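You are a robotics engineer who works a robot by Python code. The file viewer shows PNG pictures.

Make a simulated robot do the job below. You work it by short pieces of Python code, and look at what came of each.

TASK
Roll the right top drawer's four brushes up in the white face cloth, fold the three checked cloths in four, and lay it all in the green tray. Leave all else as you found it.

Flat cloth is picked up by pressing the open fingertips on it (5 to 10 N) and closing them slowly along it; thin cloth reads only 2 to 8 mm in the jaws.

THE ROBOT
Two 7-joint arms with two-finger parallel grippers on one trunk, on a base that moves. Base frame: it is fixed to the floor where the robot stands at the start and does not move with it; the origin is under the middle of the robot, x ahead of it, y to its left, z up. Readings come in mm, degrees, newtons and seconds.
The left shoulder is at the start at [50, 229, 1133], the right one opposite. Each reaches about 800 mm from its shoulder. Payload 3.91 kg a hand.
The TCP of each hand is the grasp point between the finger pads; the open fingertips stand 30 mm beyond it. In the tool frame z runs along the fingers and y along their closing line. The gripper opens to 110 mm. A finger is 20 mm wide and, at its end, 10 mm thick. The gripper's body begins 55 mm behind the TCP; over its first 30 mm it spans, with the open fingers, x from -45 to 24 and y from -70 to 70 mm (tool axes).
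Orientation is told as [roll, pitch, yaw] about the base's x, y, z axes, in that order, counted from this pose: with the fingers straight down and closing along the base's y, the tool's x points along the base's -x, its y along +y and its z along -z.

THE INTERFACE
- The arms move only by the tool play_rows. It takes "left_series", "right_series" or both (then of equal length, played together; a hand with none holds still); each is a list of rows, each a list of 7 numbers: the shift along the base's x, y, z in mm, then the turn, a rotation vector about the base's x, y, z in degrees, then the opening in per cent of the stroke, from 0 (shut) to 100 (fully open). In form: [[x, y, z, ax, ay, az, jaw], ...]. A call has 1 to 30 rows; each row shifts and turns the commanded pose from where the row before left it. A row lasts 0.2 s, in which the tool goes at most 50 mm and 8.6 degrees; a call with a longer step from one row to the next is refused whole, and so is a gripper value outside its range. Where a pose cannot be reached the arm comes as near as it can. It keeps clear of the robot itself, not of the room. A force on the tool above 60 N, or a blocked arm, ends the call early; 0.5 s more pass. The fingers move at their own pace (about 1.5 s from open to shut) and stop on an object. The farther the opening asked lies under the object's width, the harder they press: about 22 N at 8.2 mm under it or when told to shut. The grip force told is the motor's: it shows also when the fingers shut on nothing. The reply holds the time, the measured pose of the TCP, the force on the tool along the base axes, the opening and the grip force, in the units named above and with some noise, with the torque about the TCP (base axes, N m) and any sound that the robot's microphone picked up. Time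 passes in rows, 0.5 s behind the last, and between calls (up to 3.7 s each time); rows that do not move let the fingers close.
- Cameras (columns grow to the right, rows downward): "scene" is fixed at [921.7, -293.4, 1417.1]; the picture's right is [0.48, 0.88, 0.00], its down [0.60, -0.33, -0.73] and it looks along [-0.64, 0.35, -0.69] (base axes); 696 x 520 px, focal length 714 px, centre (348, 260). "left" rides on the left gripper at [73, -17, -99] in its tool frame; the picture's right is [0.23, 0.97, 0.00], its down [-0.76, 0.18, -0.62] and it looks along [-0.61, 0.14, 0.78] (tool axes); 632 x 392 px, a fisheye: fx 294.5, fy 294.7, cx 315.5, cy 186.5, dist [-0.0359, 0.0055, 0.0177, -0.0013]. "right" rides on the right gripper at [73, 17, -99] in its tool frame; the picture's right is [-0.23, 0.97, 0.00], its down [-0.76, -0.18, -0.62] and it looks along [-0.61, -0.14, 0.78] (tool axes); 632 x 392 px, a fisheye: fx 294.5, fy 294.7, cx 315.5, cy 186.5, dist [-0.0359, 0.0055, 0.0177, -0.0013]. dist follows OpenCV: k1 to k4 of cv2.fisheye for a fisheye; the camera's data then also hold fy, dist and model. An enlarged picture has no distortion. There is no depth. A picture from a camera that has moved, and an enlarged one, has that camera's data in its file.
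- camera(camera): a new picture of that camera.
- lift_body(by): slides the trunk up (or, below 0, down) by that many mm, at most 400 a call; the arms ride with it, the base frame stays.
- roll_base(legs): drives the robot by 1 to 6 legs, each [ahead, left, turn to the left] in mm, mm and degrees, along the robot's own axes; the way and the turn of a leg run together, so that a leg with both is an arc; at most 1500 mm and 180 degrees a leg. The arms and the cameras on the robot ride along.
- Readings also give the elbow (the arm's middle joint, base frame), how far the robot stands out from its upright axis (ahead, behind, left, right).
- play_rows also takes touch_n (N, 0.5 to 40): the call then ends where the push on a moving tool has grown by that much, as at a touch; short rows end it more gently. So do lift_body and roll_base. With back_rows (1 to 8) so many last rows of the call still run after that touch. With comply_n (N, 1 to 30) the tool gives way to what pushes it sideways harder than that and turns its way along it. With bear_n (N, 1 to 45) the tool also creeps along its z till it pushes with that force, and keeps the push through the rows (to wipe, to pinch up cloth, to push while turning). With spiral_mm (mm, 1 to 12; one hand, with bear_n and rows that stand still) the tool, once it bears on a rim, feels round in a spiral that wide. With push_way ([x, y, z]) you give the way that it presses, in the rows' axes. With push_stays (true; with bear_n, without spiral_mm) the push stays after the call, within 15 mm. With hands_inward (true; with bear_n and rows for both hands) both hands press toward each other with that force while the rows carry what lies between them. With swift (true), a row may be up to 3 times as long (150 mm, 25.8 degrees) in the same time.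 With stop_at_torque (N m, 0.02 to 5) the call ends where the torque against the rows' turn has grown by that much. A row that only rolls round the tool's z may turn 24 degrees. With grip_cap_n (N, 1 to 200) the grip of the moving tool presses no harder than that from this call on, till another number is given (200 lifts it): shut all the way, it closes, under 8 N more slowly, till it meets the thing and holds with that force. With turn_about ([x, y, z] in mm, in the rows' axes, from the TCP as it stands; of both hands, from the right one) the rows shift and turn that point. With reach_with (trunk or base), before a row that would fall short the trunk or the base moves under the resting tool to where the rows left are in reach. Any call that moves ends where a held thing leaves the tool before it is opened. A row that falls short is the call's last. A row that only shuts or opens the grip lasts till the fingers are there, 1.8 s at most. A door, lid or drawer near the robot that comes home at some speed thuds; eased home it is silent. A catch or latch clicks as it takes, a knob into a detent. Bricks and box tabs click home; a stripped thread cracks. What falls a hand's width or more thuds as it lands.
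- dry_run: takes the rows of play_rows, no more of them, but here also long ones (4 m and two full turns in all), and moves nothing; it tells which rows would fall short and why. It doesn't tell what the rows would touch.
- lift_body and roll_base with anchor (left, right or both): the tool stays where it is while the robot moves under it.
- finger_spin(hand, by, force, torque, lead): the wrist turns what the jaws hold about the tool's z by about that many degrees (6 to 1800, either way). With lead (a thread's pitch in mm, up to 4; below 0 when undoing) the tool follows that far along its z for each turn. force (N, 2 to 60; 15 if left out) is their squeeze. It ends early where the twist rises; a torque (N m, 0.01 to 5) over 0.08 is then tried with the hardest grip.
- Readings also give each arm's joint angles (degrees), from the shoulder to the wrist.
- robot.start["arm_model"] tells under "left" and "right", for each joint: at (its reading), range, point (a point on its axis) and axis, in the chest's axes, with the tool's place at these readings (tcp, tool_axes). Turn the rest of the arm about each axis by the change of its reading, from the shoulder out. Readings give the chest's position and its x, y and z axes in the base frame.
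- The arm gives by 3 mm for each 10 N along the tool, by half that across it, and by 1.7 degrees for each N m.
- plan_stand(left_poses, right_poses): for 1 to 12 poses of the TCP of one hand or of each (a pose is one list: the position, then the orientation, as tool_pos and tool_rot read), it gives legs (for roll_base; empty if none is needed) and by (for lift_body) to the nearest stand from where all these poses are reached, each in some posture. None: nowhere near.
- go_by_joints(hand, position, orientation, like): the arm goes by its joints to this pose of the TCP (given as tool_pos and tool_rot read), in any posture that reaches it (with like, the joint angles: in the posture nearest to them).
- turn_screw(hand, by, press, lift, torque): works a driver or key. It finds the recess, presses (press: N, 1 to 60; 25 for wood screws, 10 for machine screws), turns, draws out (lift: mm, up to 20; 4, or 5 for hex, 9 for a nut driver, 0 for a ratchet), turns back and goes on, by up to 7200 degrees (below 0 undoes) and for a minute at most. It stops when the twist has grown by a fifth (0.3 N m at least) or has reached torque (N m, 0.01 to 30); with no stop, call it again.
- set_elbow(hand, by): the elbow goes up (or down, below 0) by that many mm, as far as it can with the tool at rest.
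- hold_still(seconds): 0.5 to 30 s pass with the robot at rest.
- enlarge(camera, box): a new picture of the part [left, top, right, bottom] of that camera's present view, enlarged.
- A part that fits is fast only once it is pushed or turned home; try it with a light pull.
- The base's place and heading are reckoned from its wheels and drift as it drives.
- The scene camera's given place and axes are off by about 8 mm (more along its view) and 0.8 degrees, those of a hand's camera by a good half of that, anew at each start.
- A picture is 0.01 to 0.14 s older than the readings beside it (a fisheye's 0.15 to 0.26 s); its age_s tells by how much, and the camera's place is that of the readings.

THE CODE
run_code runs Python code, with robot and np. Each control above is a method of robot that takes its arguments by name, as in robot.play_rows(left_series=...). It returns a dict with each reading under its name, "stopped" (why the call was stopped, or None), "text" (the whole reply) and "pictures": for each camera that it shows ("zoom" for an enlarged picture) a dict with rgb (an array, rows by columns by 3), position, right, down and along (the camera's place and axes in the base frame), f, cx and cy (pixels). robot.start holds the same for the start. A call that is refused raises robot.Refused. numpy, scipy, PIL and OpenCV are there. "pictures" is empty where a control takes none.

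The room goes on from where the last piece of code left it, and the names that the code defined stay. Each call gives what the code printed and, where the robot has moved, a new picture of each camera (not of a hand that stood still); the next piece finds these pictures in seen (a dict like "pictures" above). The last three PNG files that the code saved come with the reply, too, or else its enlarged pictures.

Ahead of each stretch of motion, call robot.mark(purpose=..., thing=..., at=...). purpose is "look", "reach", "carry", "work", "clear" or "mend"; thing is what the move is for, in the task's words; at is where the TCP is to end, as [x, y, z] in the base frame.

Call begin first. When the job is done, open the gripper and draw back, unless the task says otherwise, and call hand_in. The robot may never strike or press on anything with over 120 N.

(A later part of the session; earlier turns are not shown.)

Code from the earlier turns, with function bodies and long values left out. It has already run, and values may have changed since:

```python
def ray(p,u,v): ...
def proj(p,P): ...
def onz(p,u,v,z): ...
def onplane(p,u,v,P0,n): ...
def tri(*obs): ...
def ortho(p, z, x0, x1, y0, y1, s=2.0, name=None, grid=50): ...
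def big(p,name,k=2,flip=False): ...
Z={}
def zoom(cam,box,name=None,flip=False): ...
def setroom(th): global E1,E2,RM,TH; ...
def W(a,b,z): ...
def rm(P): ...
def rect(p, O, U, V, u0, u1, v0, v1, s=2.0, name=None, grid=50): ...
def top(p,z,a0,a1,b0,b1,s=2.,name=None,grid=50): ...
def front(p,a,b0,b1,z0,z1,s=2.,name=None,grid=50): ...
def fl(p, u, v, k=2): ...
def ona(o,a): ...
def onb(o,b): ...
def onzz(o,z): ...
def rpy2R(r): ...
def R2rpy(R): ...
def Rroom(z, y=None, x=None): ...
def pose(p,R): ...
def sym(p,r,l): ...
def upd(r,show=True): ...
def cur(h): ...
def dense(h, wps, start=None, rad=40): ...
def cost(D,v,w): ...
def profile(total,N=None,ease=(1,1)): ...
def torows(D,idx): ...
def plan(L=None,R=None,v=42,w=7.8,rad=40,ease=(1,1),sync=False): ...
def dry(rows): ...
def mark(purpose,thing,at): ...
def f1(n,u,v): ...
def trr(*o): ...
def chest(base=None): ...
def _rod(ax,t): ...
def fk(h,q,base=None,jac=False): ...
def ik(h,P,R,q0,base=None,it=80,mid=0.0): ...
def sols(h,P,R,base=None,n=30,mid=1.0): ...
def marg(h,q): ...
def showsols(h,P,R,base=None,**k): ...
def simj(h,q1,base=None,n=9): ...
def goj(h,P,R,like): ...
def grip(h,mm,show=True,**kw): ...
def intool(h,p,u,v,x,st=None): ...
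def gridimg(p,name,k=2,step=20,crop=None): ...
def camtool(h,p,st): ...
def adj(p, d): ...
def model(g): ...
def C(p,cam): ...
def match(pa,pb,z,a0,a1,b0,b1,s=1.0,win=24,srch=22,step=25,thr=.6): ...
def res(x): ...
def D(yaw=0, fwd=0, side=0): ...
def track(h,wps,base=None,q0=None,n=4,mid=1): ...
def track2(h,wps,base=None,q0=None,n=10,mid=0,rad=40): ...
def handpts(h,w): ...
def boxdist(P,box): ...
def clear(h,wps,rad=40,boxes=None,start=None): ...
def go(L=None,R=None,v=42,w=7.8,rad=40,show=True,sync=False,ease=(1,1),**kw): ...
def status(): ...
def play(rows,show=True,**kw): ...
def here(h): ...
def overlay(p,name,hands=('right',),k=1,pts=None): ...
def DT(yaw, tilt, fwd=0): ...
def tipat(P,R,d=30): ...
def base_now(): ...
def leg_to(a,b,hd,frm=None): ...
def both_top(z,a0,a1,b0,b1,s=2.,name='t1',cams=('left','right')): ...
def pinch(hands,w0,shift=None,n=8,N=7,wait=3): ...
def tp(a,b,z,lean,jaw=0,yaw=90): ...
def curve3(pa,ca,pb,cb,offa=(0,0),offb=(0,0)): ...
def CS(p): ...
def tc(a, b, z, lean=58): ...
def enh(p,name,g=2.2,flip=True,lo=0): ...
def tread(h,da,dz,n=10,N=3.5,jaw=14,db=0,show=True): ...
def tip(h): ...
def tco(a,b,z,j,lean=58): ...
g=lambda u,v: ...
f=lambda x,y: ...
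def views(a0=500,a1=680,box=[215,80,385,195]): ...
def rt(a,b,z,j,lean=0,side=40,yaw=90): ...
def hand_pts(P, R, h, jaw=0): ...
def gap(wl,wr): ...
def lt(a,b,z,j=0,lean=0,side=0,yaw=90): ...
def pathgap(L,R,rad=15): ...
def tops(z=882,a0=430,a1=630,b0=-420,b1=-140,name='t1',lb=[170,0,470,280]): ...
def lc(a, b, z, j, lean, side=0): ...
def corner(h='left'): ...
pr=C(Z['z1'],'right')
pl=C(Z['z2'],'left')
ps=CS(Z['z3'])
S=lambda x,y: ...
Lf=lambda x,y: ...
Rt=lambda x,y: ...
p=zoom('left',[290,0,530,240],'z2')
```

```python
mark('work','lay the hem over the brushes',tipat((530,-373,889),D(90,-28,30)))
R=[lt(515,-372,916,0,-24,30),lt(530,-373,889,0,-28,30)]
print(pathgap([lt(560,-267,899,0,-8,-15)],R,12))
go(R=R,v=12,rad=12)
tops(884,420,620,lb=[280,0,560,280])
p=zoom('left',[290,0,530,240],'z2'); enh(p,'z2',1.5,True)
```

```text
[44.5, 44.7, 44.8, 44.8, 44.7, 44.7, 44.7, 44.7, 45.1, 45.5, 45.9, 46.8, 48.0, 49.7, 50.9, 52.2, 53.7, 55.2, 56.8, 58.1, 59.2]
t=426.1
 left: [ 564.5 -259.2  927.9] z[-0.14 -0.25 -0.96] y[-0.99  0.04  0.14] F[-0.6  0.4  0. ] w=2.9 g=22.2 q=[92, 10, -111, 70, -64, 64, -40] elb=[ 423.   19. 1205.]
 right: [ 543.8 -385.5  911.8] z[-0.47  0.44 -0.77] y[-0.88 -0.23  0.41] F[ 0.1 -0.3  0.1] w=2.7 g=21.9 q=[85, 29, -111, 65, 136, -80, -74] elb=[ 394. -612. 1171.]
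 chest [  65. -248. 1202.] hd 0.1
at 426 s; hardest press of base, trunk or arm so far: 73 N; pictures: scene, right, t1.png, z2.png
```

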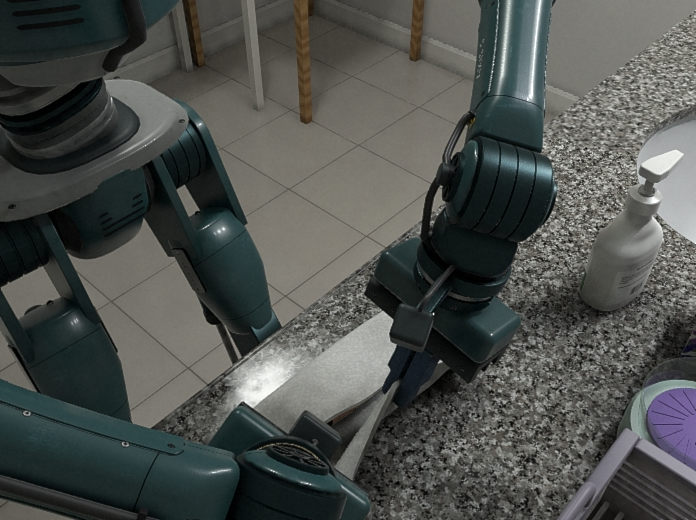

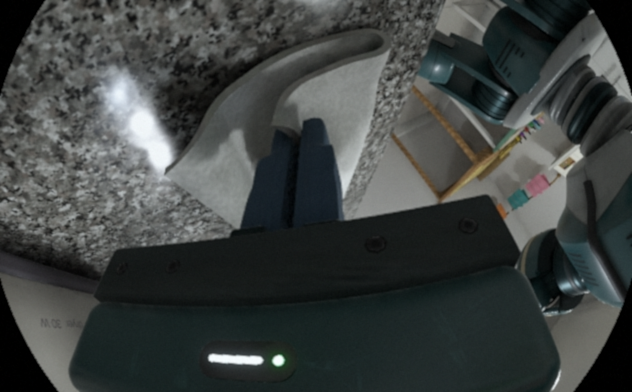

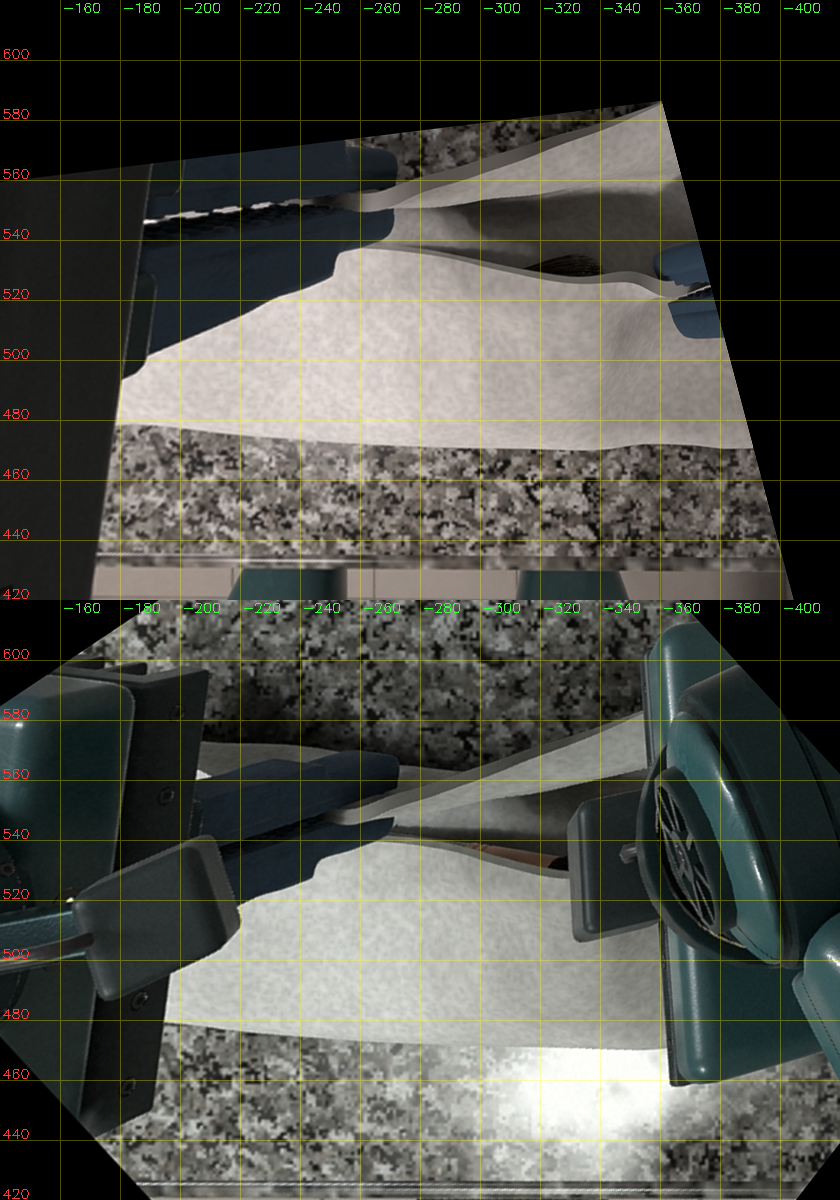

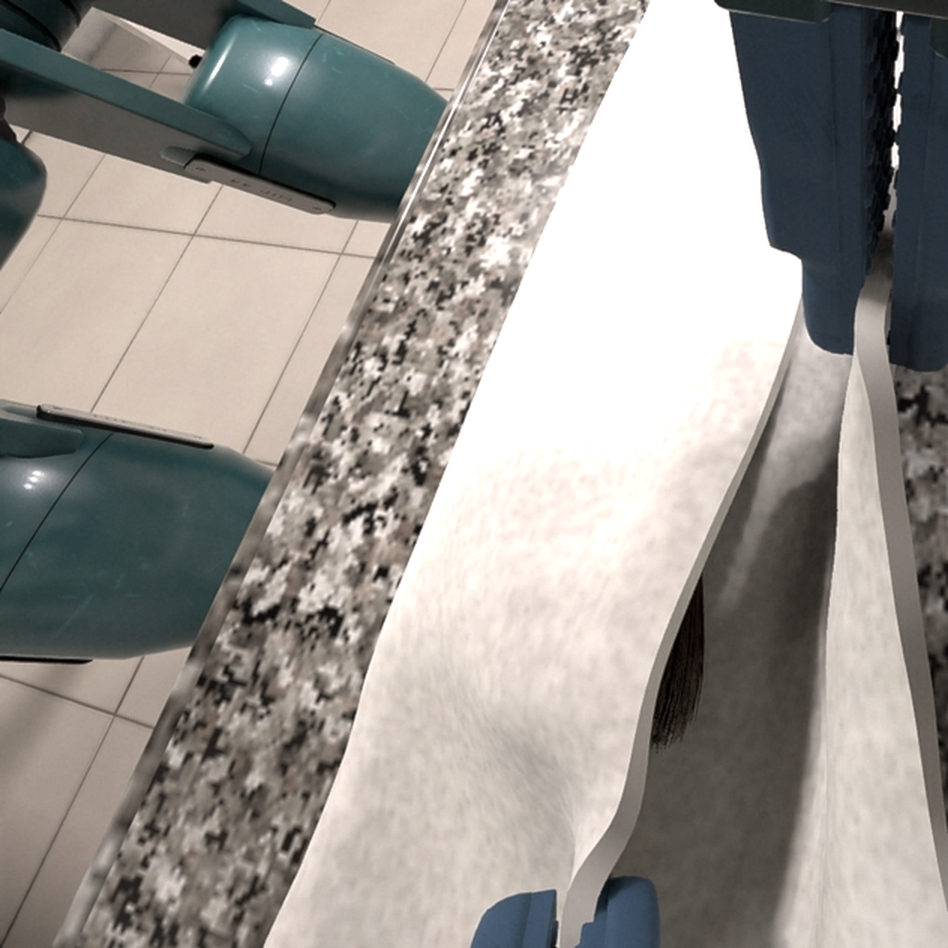

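```python
mark('work','wrap the tail over the brushes',tipat((510,-267,901),D(90,54,-18)))
L=[lt(541,-267,909,0,20,-17),lt(523,-267,907,0,42,-18),lt(510,-267,901,0,54,-18)]
print(pathgap(L,[lt(530,-373,889,0,-28,30)],10))
go(L=L,v=10,rad=10)
tops(884,420,620,lb=[200,0,520,280])
p=zoom('left',[220,0,480,240],'z2'); enh(p,'z2',1.4,True)
p=zoom('right',[200,10,420,220],'z1'); enh(p,'z1',1.8,True)
```

```text
[58.2, 62.4, 65.6, 66.6, 67.0, 67.9, 69.0, 70.6, 72.1, 73.7, 75.6, 78.0, 80.7, 83.8, 86.2, 87.0, 87.3, 87.6, 88.0, 88.4, 88.8]
t=428.8
 left: [ 485.7 -262.1  917.6] z[ 0.81 -0.18 -0.56] y[-0.59 -0.25 -0.77] F[-0.8  0.4  0.2] w=2.9 g=21.8 q=[91, 6, -128, 118, -164, 82, 57] elb=[ 424.    2. 1196.]
 right: [ 544.2 -386.3  911.4] z[-0.47  0.44 -0.76] y[-0.88 -0.23  0.41] F[-0.3  0.2  0. ] w=2.7 g=22.1 q=[85, 29, -110, 64, 136, -80, -75] elb=[ 394. -612. 1171.]
 chest [  65. -248. 1203.] hd 0.1
at 429 s; hardest press of base, trunk or arm so far: 73 N; pictures: scene, left, t1.png, z2.png, z1.png
```

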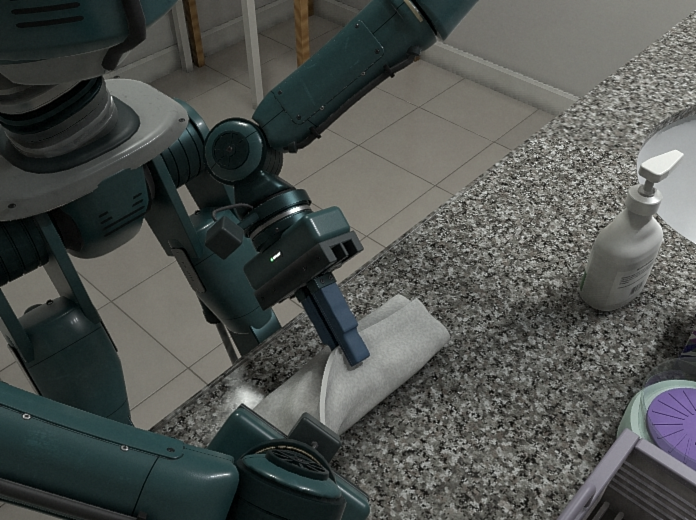

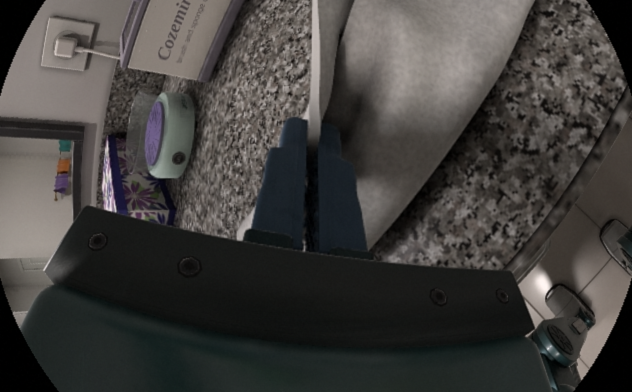

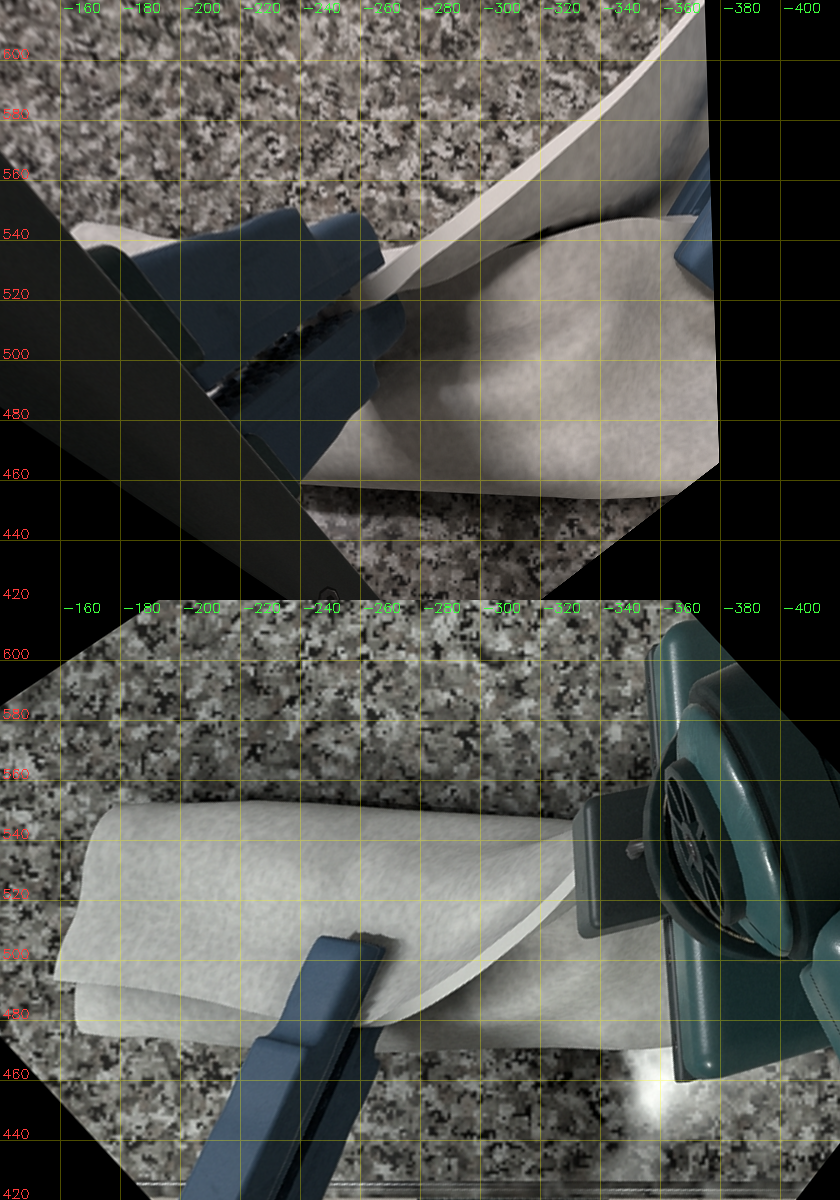

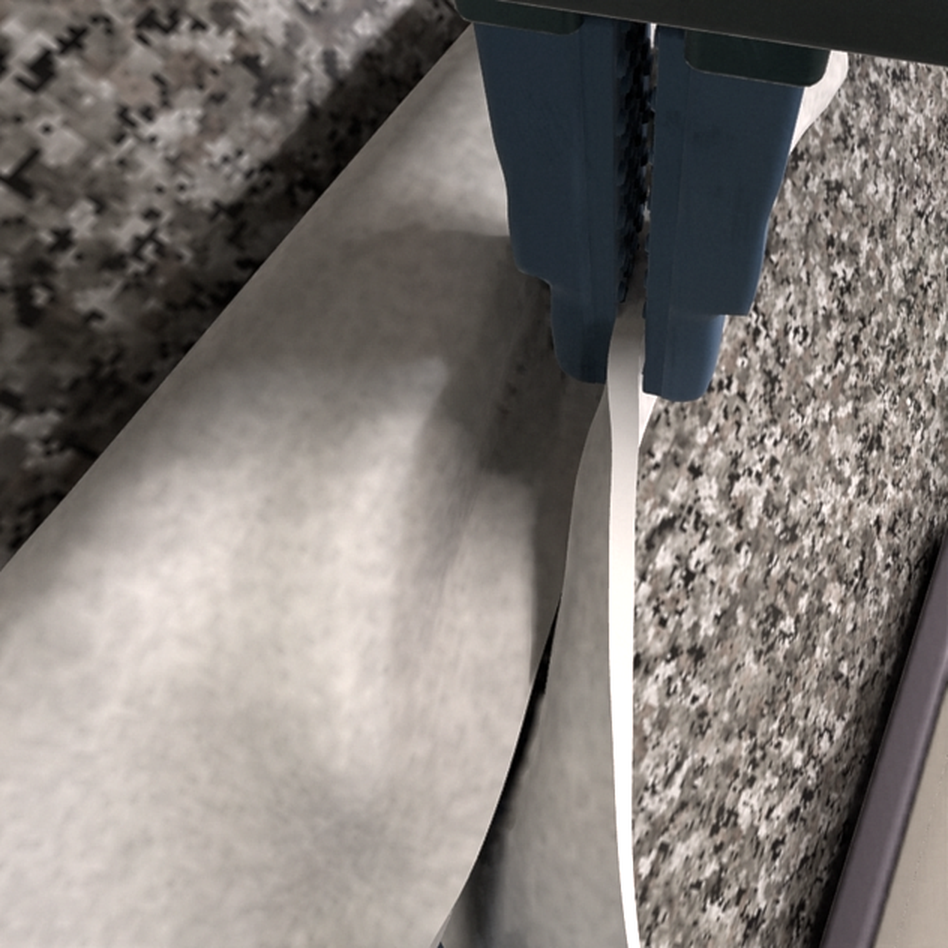

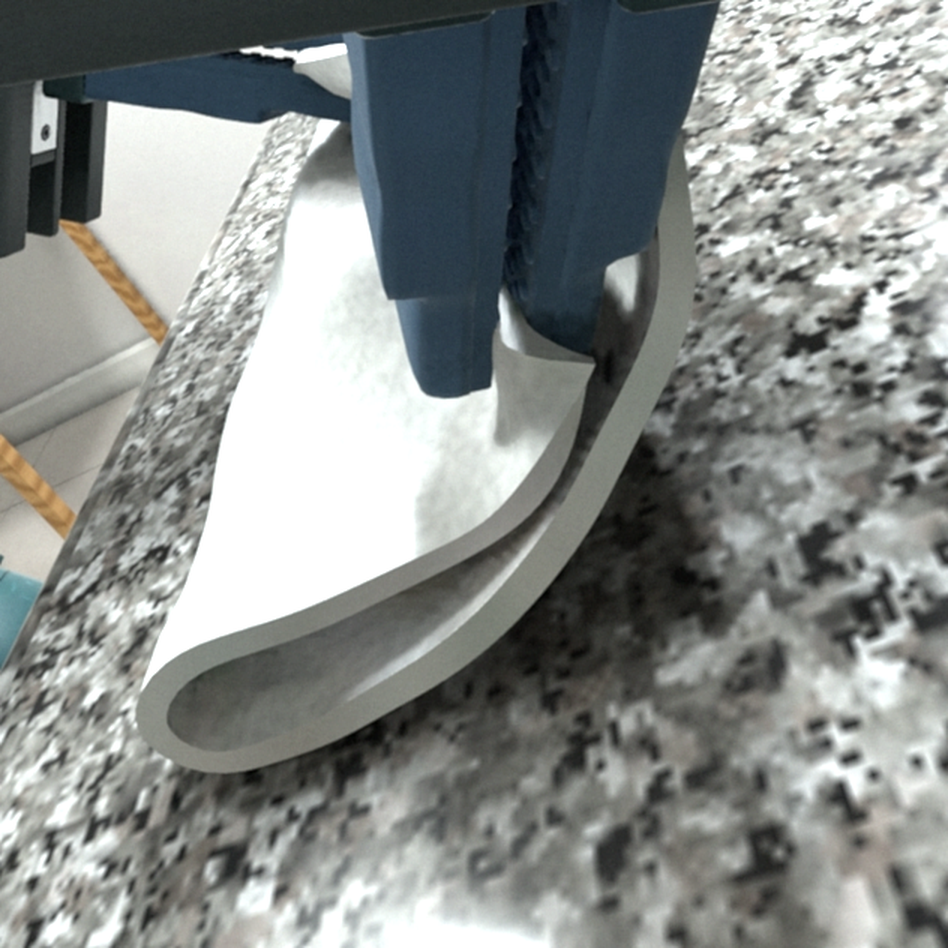

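```python
mark('work','wrap the tail over the brushes',tipat((494,-267,900),D(90,58,-18)))
go(L=[lt(494,-267,900,0,58,-18)],v=5)
tops(876,420,620,lb=[200,0,520,280])
p=zoom('left',[220,0,480,240],'z2'); enh(p,'z2',1.4,True)
```

```text
t=430.4
 left: [ 467.9 -262.2  915.6] z[ 0.85 -0.16 -0.51] y[-0.53 -0.26 -0.81] F[-0.3  0.4  0.2] w=2.9 g=22.3 q=[92, 1, -132, 119, -164, 89, 64] elb=[ 425.  -29. 1199.]
 right: [ 544.3 -386.4  911.4] z[-0.47  0.44 -0.76] y[-0.88 -0.23  0.41] F[-0.2  0.2  0.3] w=2.7 g=21.4 q=[85, 29, -110, 64, 136, -80, -75] elb=[ 394. -612. 1170.]
 chest [  65. -248. 1203.] hd 0.1
at 430 s; hardest press of base, trunk or arm so far: 73 N; pictures: scene, left, t1.png, z2.png
```

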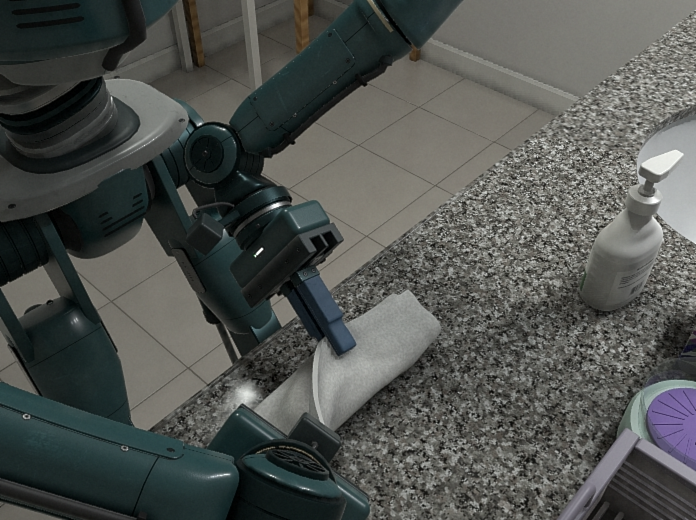

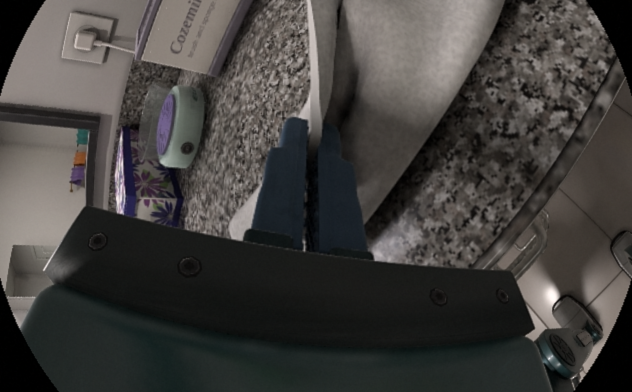

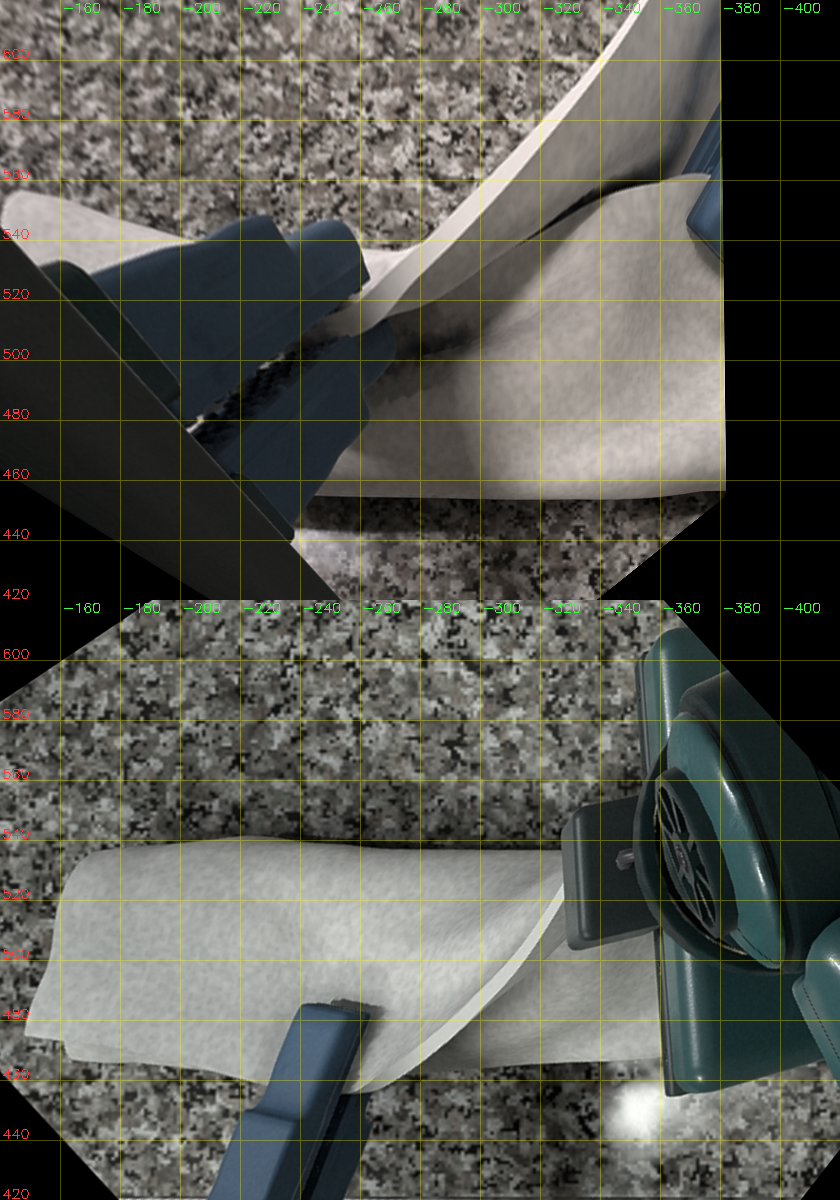

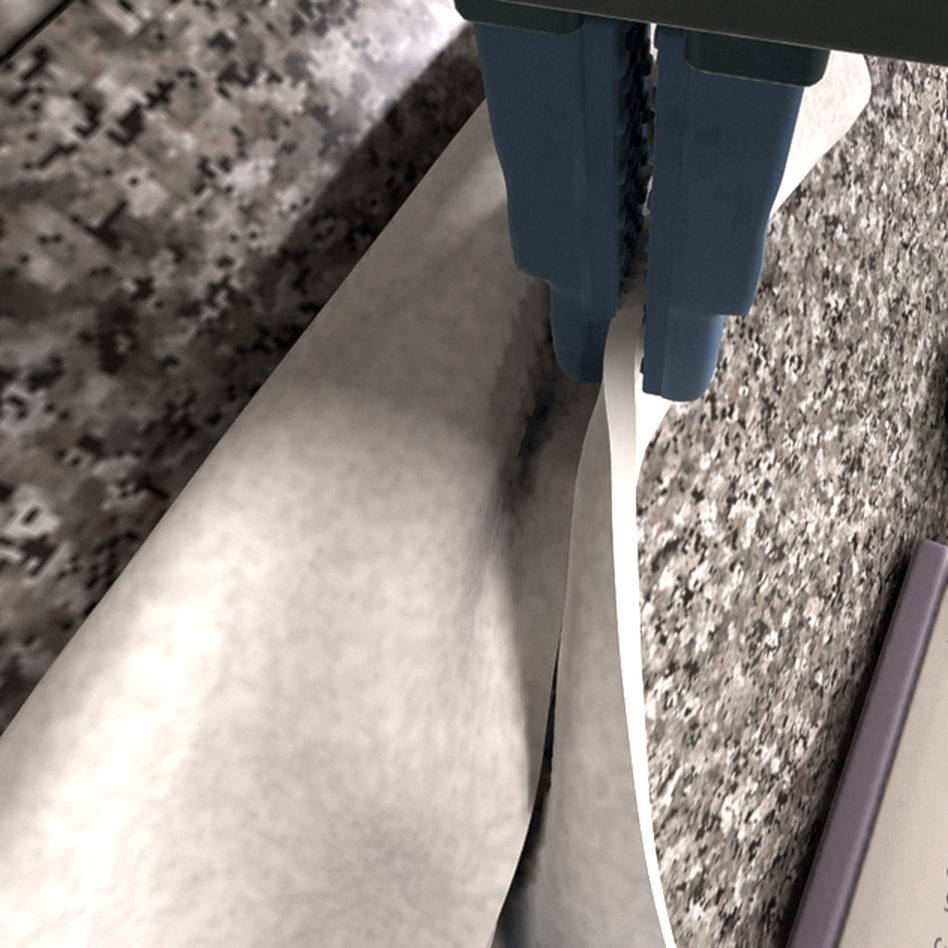

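```python
mark('work','bunch the brushes',tipat((522,-267,932),D(90,5,-15)))
L=[lt(512,-267,917,0,36,-17),lt(529,-267,925,0,10,-15),lt(521,-267,932,0,8,-15)]
R=[lt(522,-373,905,0,-26,30),lt(500,-372,917,0,-20,30),lt(488,-372,921,0,-18,30)]
print(pathgap(L,R,6))
go(L=L,R=R,v=9,rad=6,sync=True)
tops(876,420,600,lb=[280,0,560,280])
p=zoom('left',[270,0,510,240],'z2'); enh(p,'z2',1.5,True)
```

```text
[93.6, 92.4, 91.4, 90.5, 89.7, 84.7, 80.2, 75.2, 69.4, 64.6, 61.0, 58.8, 60.1, 60.2, 61.0, 61.0, 61.2, 61.5, 61.7, 62.0, 62.3]
t=433.1
 left: [ 517.1 -259.2  960.6] z[ 0.14 -0.26 -0.96] y[-0.99 -0.03 -0.13] F[-0.7  0.2 -0.3] w=2.9 g=22.0 q=[106, 15, -120, 99, -83, 46, -9] elb=[ 409.   47. 1276.]
 right: [ 496.7 -385.7  946.2] z[-0.31  0.47 -0.83] y[-0.95 -0.15  0.27] F[ 0.1 -0.   0.1] w=2.7 g=21.6 q=[94, 43, -113, 92, 129, -64, -61] elb=[ 355. -673. 1209.]
 chest [  65. -248. 1202.] hd 0.1
at 434 s; hardest press of base, trunk or arm so far: 73 N; pictures: scene, right, left, t1.png, z2.png
```

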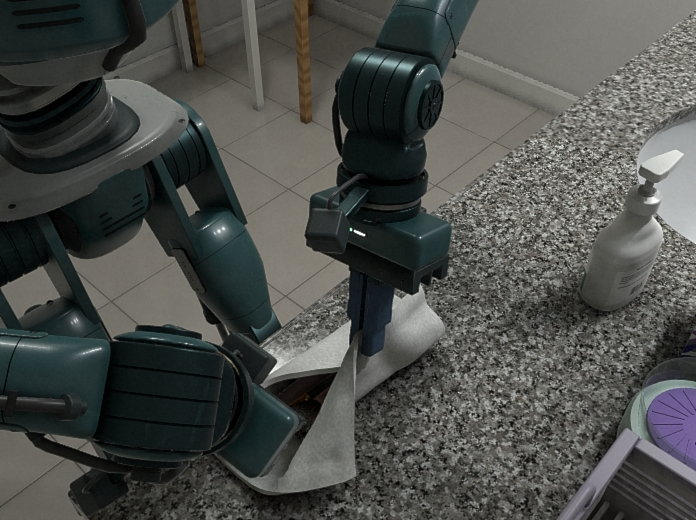

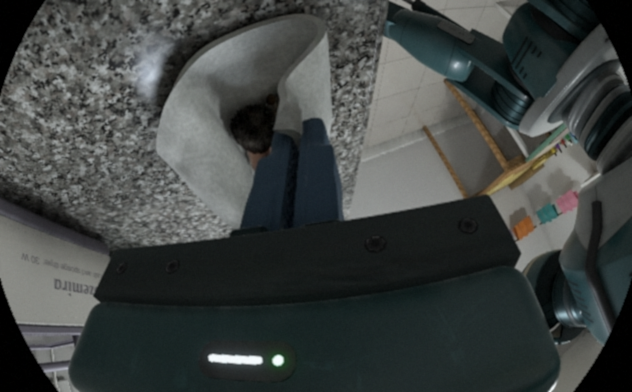

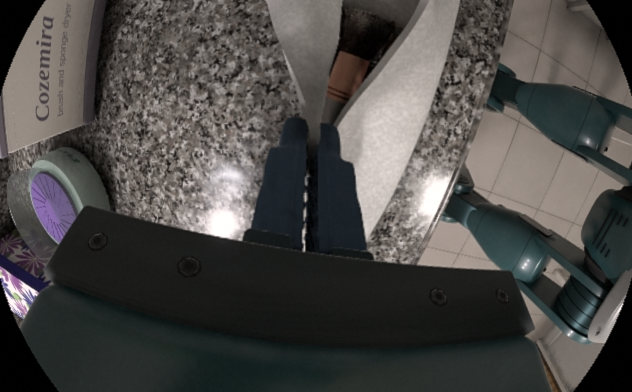

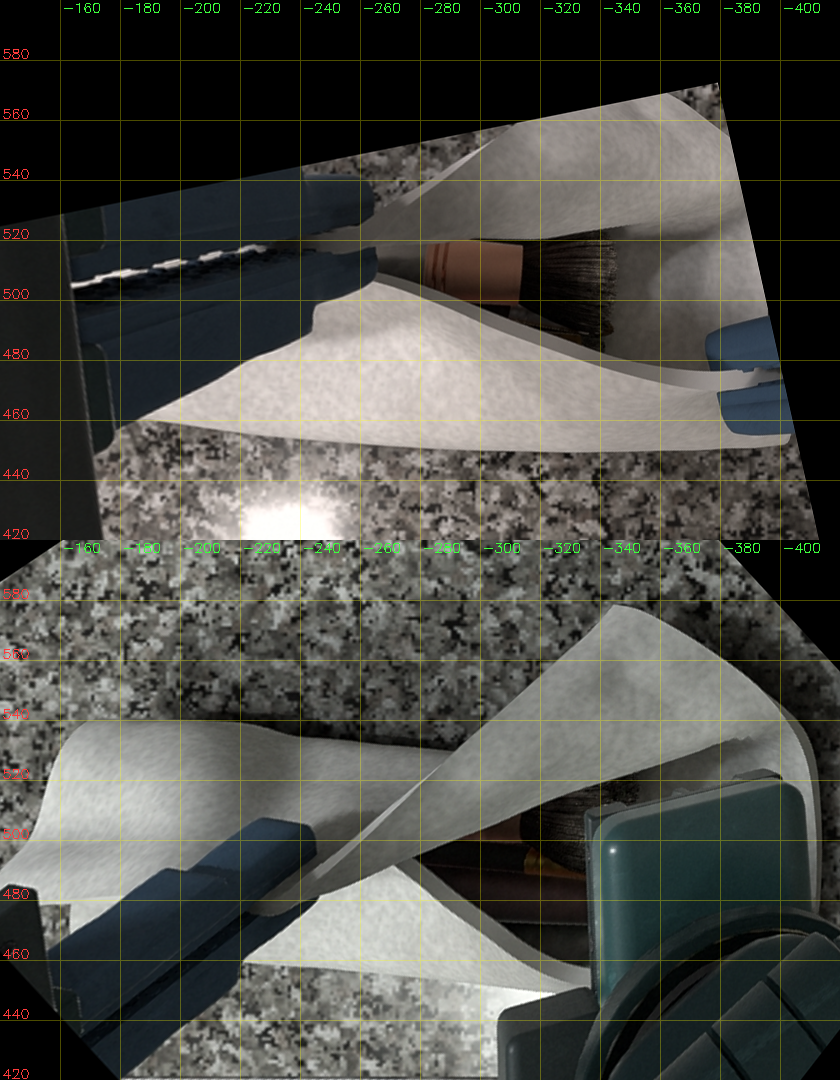

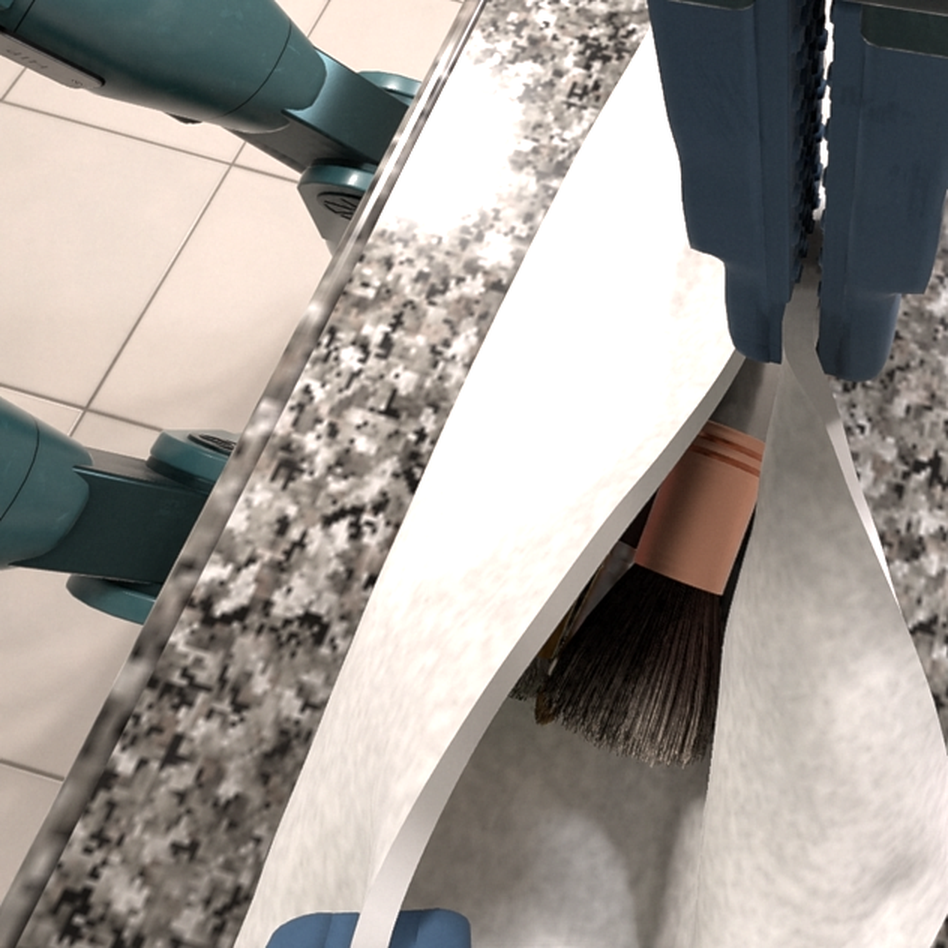

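```python
mark('work','lay the hem over the brushes',tipat((524,-373,884),D(90,-28,30)))
L=[lt(529,-267,927,0,4,-15)]
R=[lt(510,-372,912,0,-24,30),lt(524,-373,884,0,-28,30)]
print(pathgap(L,R,10))
go(L=L,R=R,v=9,rad=10)
tops(884,420,600,lb=[280,0,560,280])
p=zoom('left',[270,0,510,240],'z2'); enh(p,'z2',1.5,True)
```

```text
[61.9, 62.3, 62.8, 63.3, 64.0, 64.4, 64.7, 65.1, 65.6, 66.4, 67.3, 68.4, 69.3, 70.4, 71.7, 73.1, 74.6, 76.2, 77.6, 79.0, 80.6]
t=436.3
 left: [ 526.5 -259.4  955.9] z[ 0.07 -0.26 -0.96] y[-1.   -0.02 -0.06] F[-0.7  0.2  0. ] w=2.9 g=21.8 q=[103, 15, -118, 94, -77, 50, -17] elb=[ 413.   45. 1261.]
 right: [ 537.9 -386.4  906.7] z[-0.47  0.44 -0.76] y[-0.88 -0.24  0.4 ] F[-0.1  0.   0.2] w=2.7 g=21.7 q=[84, 30, -110, 66, 135, -79, -74] elb=[ 391. -617. 1167.]
 chest [  65. -248. 1202.] hd 0.1
at 436 s; hardest press of base, trunk or arm so far: 73 N; pictures: scene, right, left, t1.png, z2.png
```

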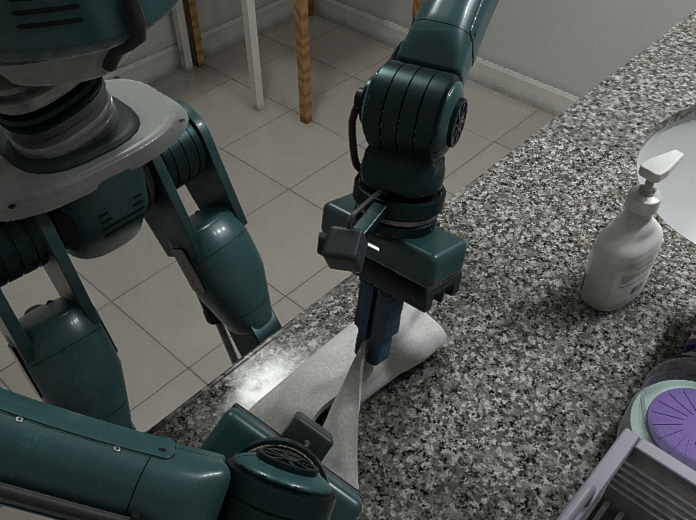

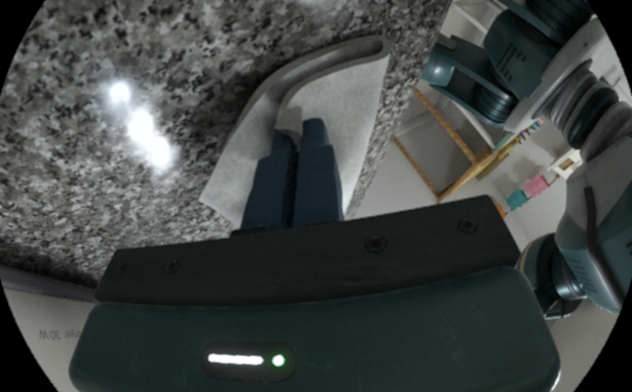

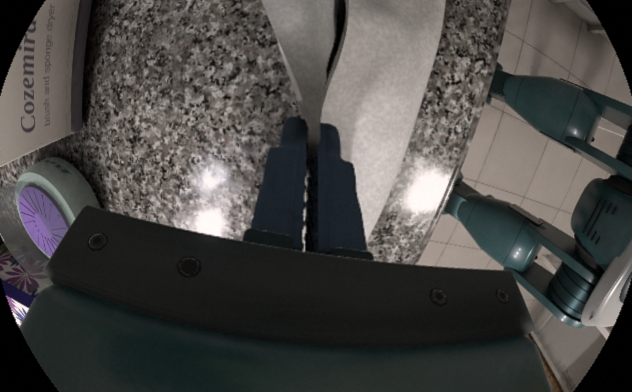

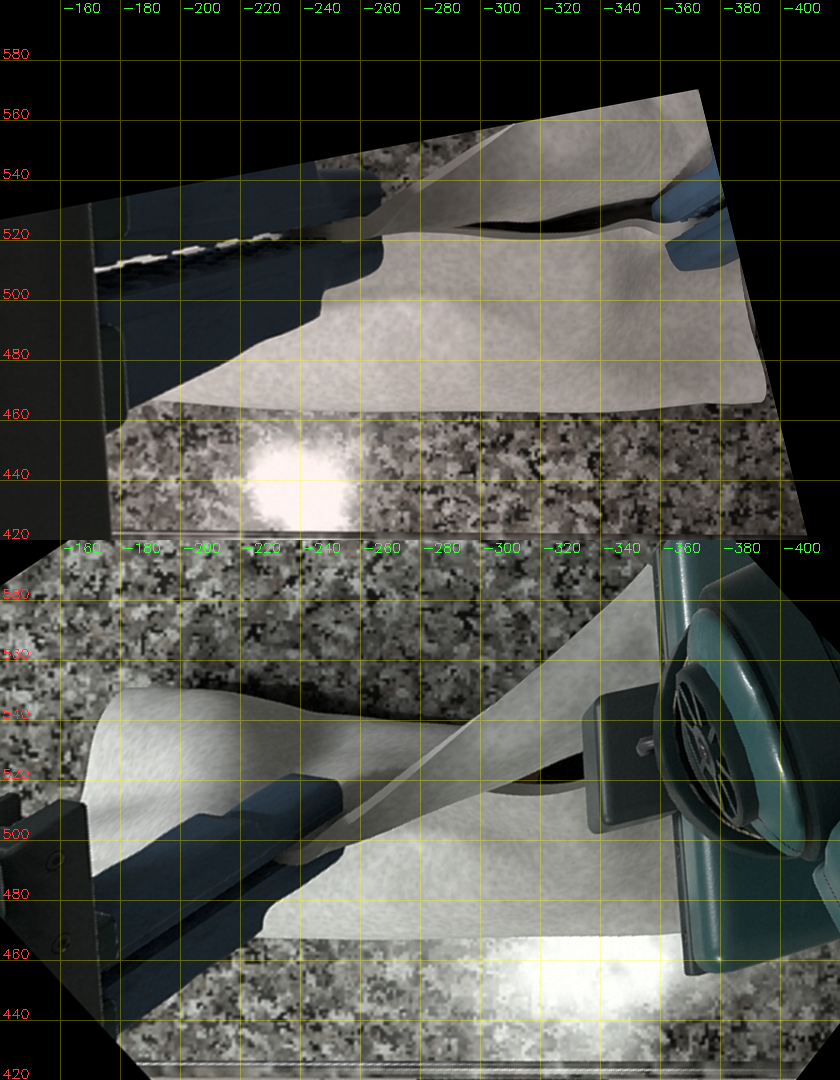

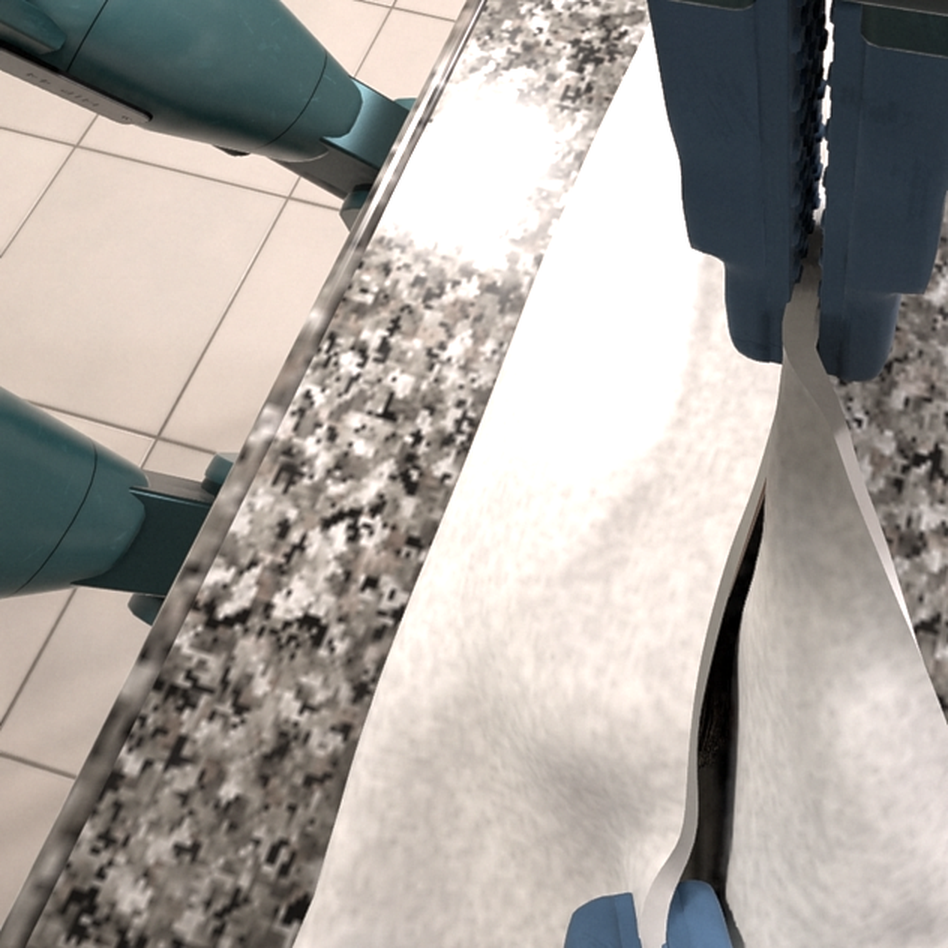

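```python
mark('work','lay the hem over the brushes',tipat((527,-369,898),D(90,-30,24)))
go(L=[lt(548,-267,916,0,-4,-15)],R=[lt(527,-369,898,0,-30,24)],v=7)
tops(884,420,600,lb=[280,0,560,280])
p=zoom('left',[270,0,510,240],'z2'); enh(p,'z2',1.5,True)
```

```text
t=438.0
 left: [ 550.2 -259.4  944.1] z[-0.06 -0.26 -0.96] y[-1.    0.02  0.06] F[-0.8  0.3  0.1] w=2.9 g=21.9 q=[96, 13, -114, 80, -68, 58, -32] elb=[ 419.   34. 1231.]
 right: [ 542.6 -379.4  921.9] z[-0.5   0.35 -0.79] y[-0.86 -0.21  0.46] F[ 0.1 -0.   0.2] w=2.7 g=22.1 q=[87, 26, -113, 63, 135, -83, -70] elb=[ 402. -595. 1184.]
 chest [  65. -248. 1205.] hd 0.1
at 439 s; hardest press of base, trunk or arm so far: 73 N; pictures: scene, right, left, t1.png, z2.png
```

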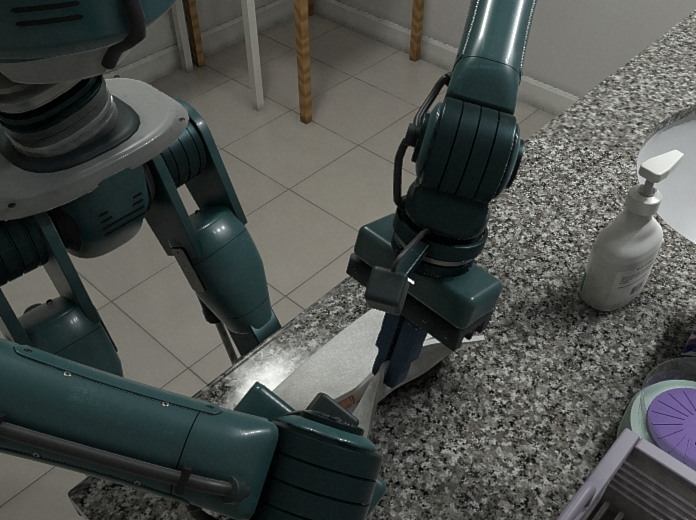

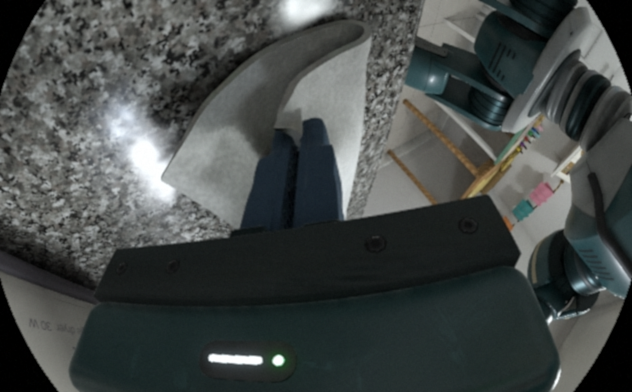

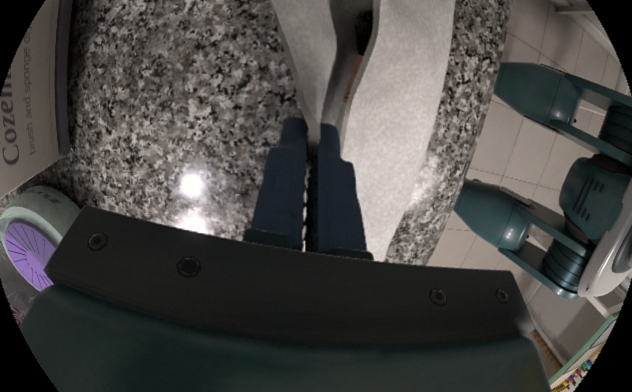

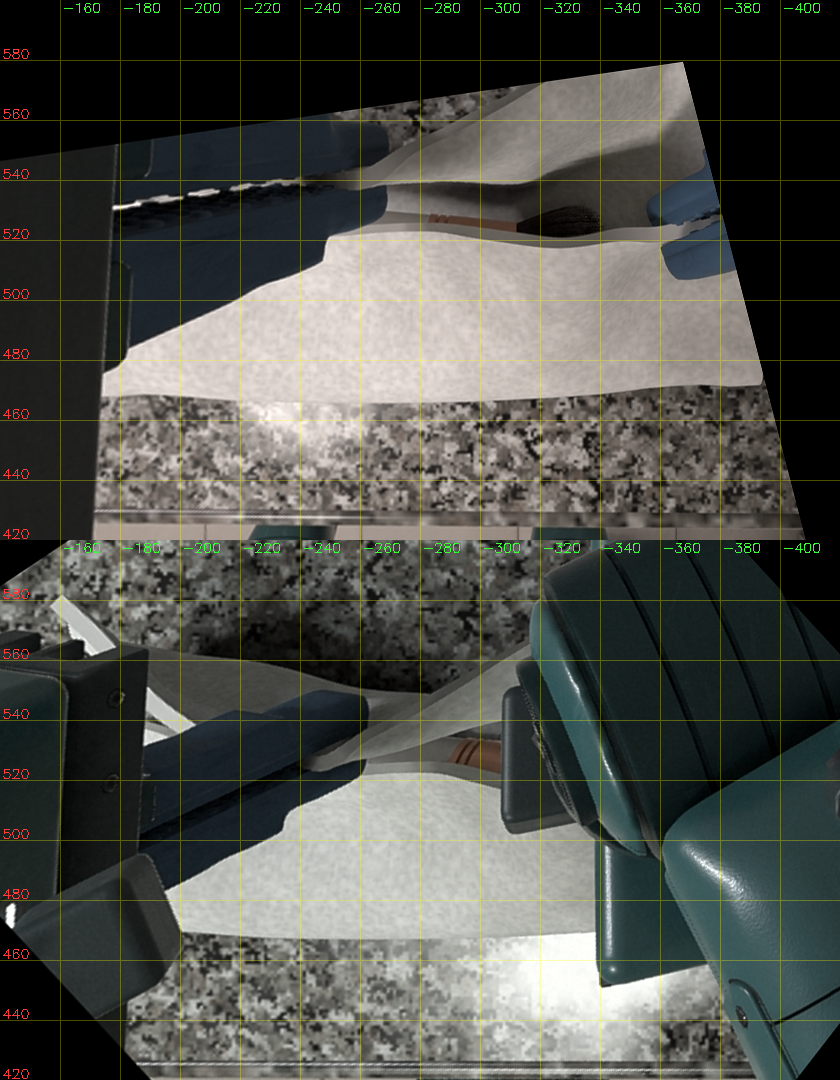

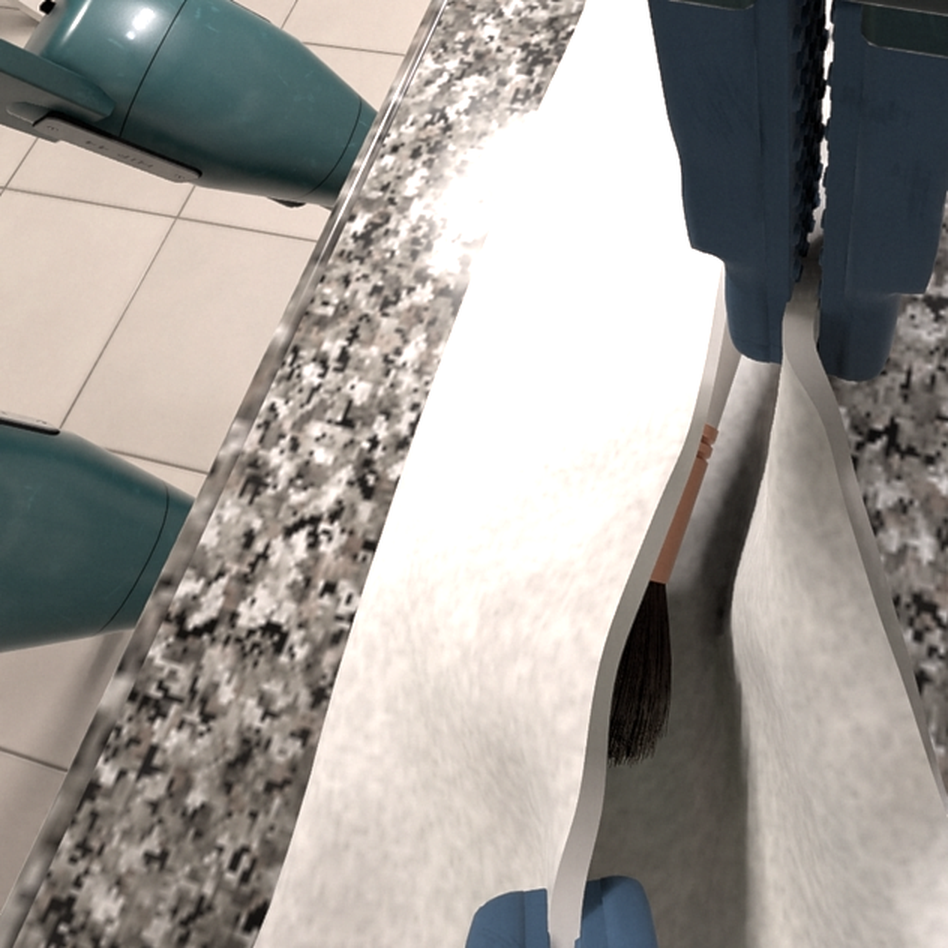

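```python
mark('work','wrap the tail over the brushes',tipat((495,-267,900),D(90,58,-18)))
L=[lt(531,-267,922,0,10,-16),lt(510,-267,916,0,36,-17),lt(495,-267,900,0,58,-18)]
go(L=L,R=[lt(526,-371,890,0,-28,30)],v=9,rad=12)
tops(876,420,600,lb=[200,0,520,280])
p=zoom('left',[220,0,480,240],'z2'); enh(p,'z2',1.6,True)
```

```text
t=441.9
 left: [ 469.7 -262.9  915.5] z[ 0.84 -0.16 -0.51] y[-0.54 -0.26 -0.8 ] F[-0.7  0.2  0.5] w=2.9 g=21.7 q=[93, 0, -133, 119, -163, 87, 66] elb=[ 425.  -34. 1206.]
 right: [ 539.2 -384.2  912.6] z[-0.47  0.44 -0.77] y[-0.88 -0.23  0.41] F[-0.2  0.3  0.3] w=2.7 g=21.9 q=[85, 30, -110, 66, 136, -79, -73] elb=[ 391. -616. 1171.]
 chest [  65. -248. 1201.] hd 0.1
at 442 s; hardest press of base, trunk or arm so far: 73 N; pictures: scene, right, left, t1.png, z2.png
```

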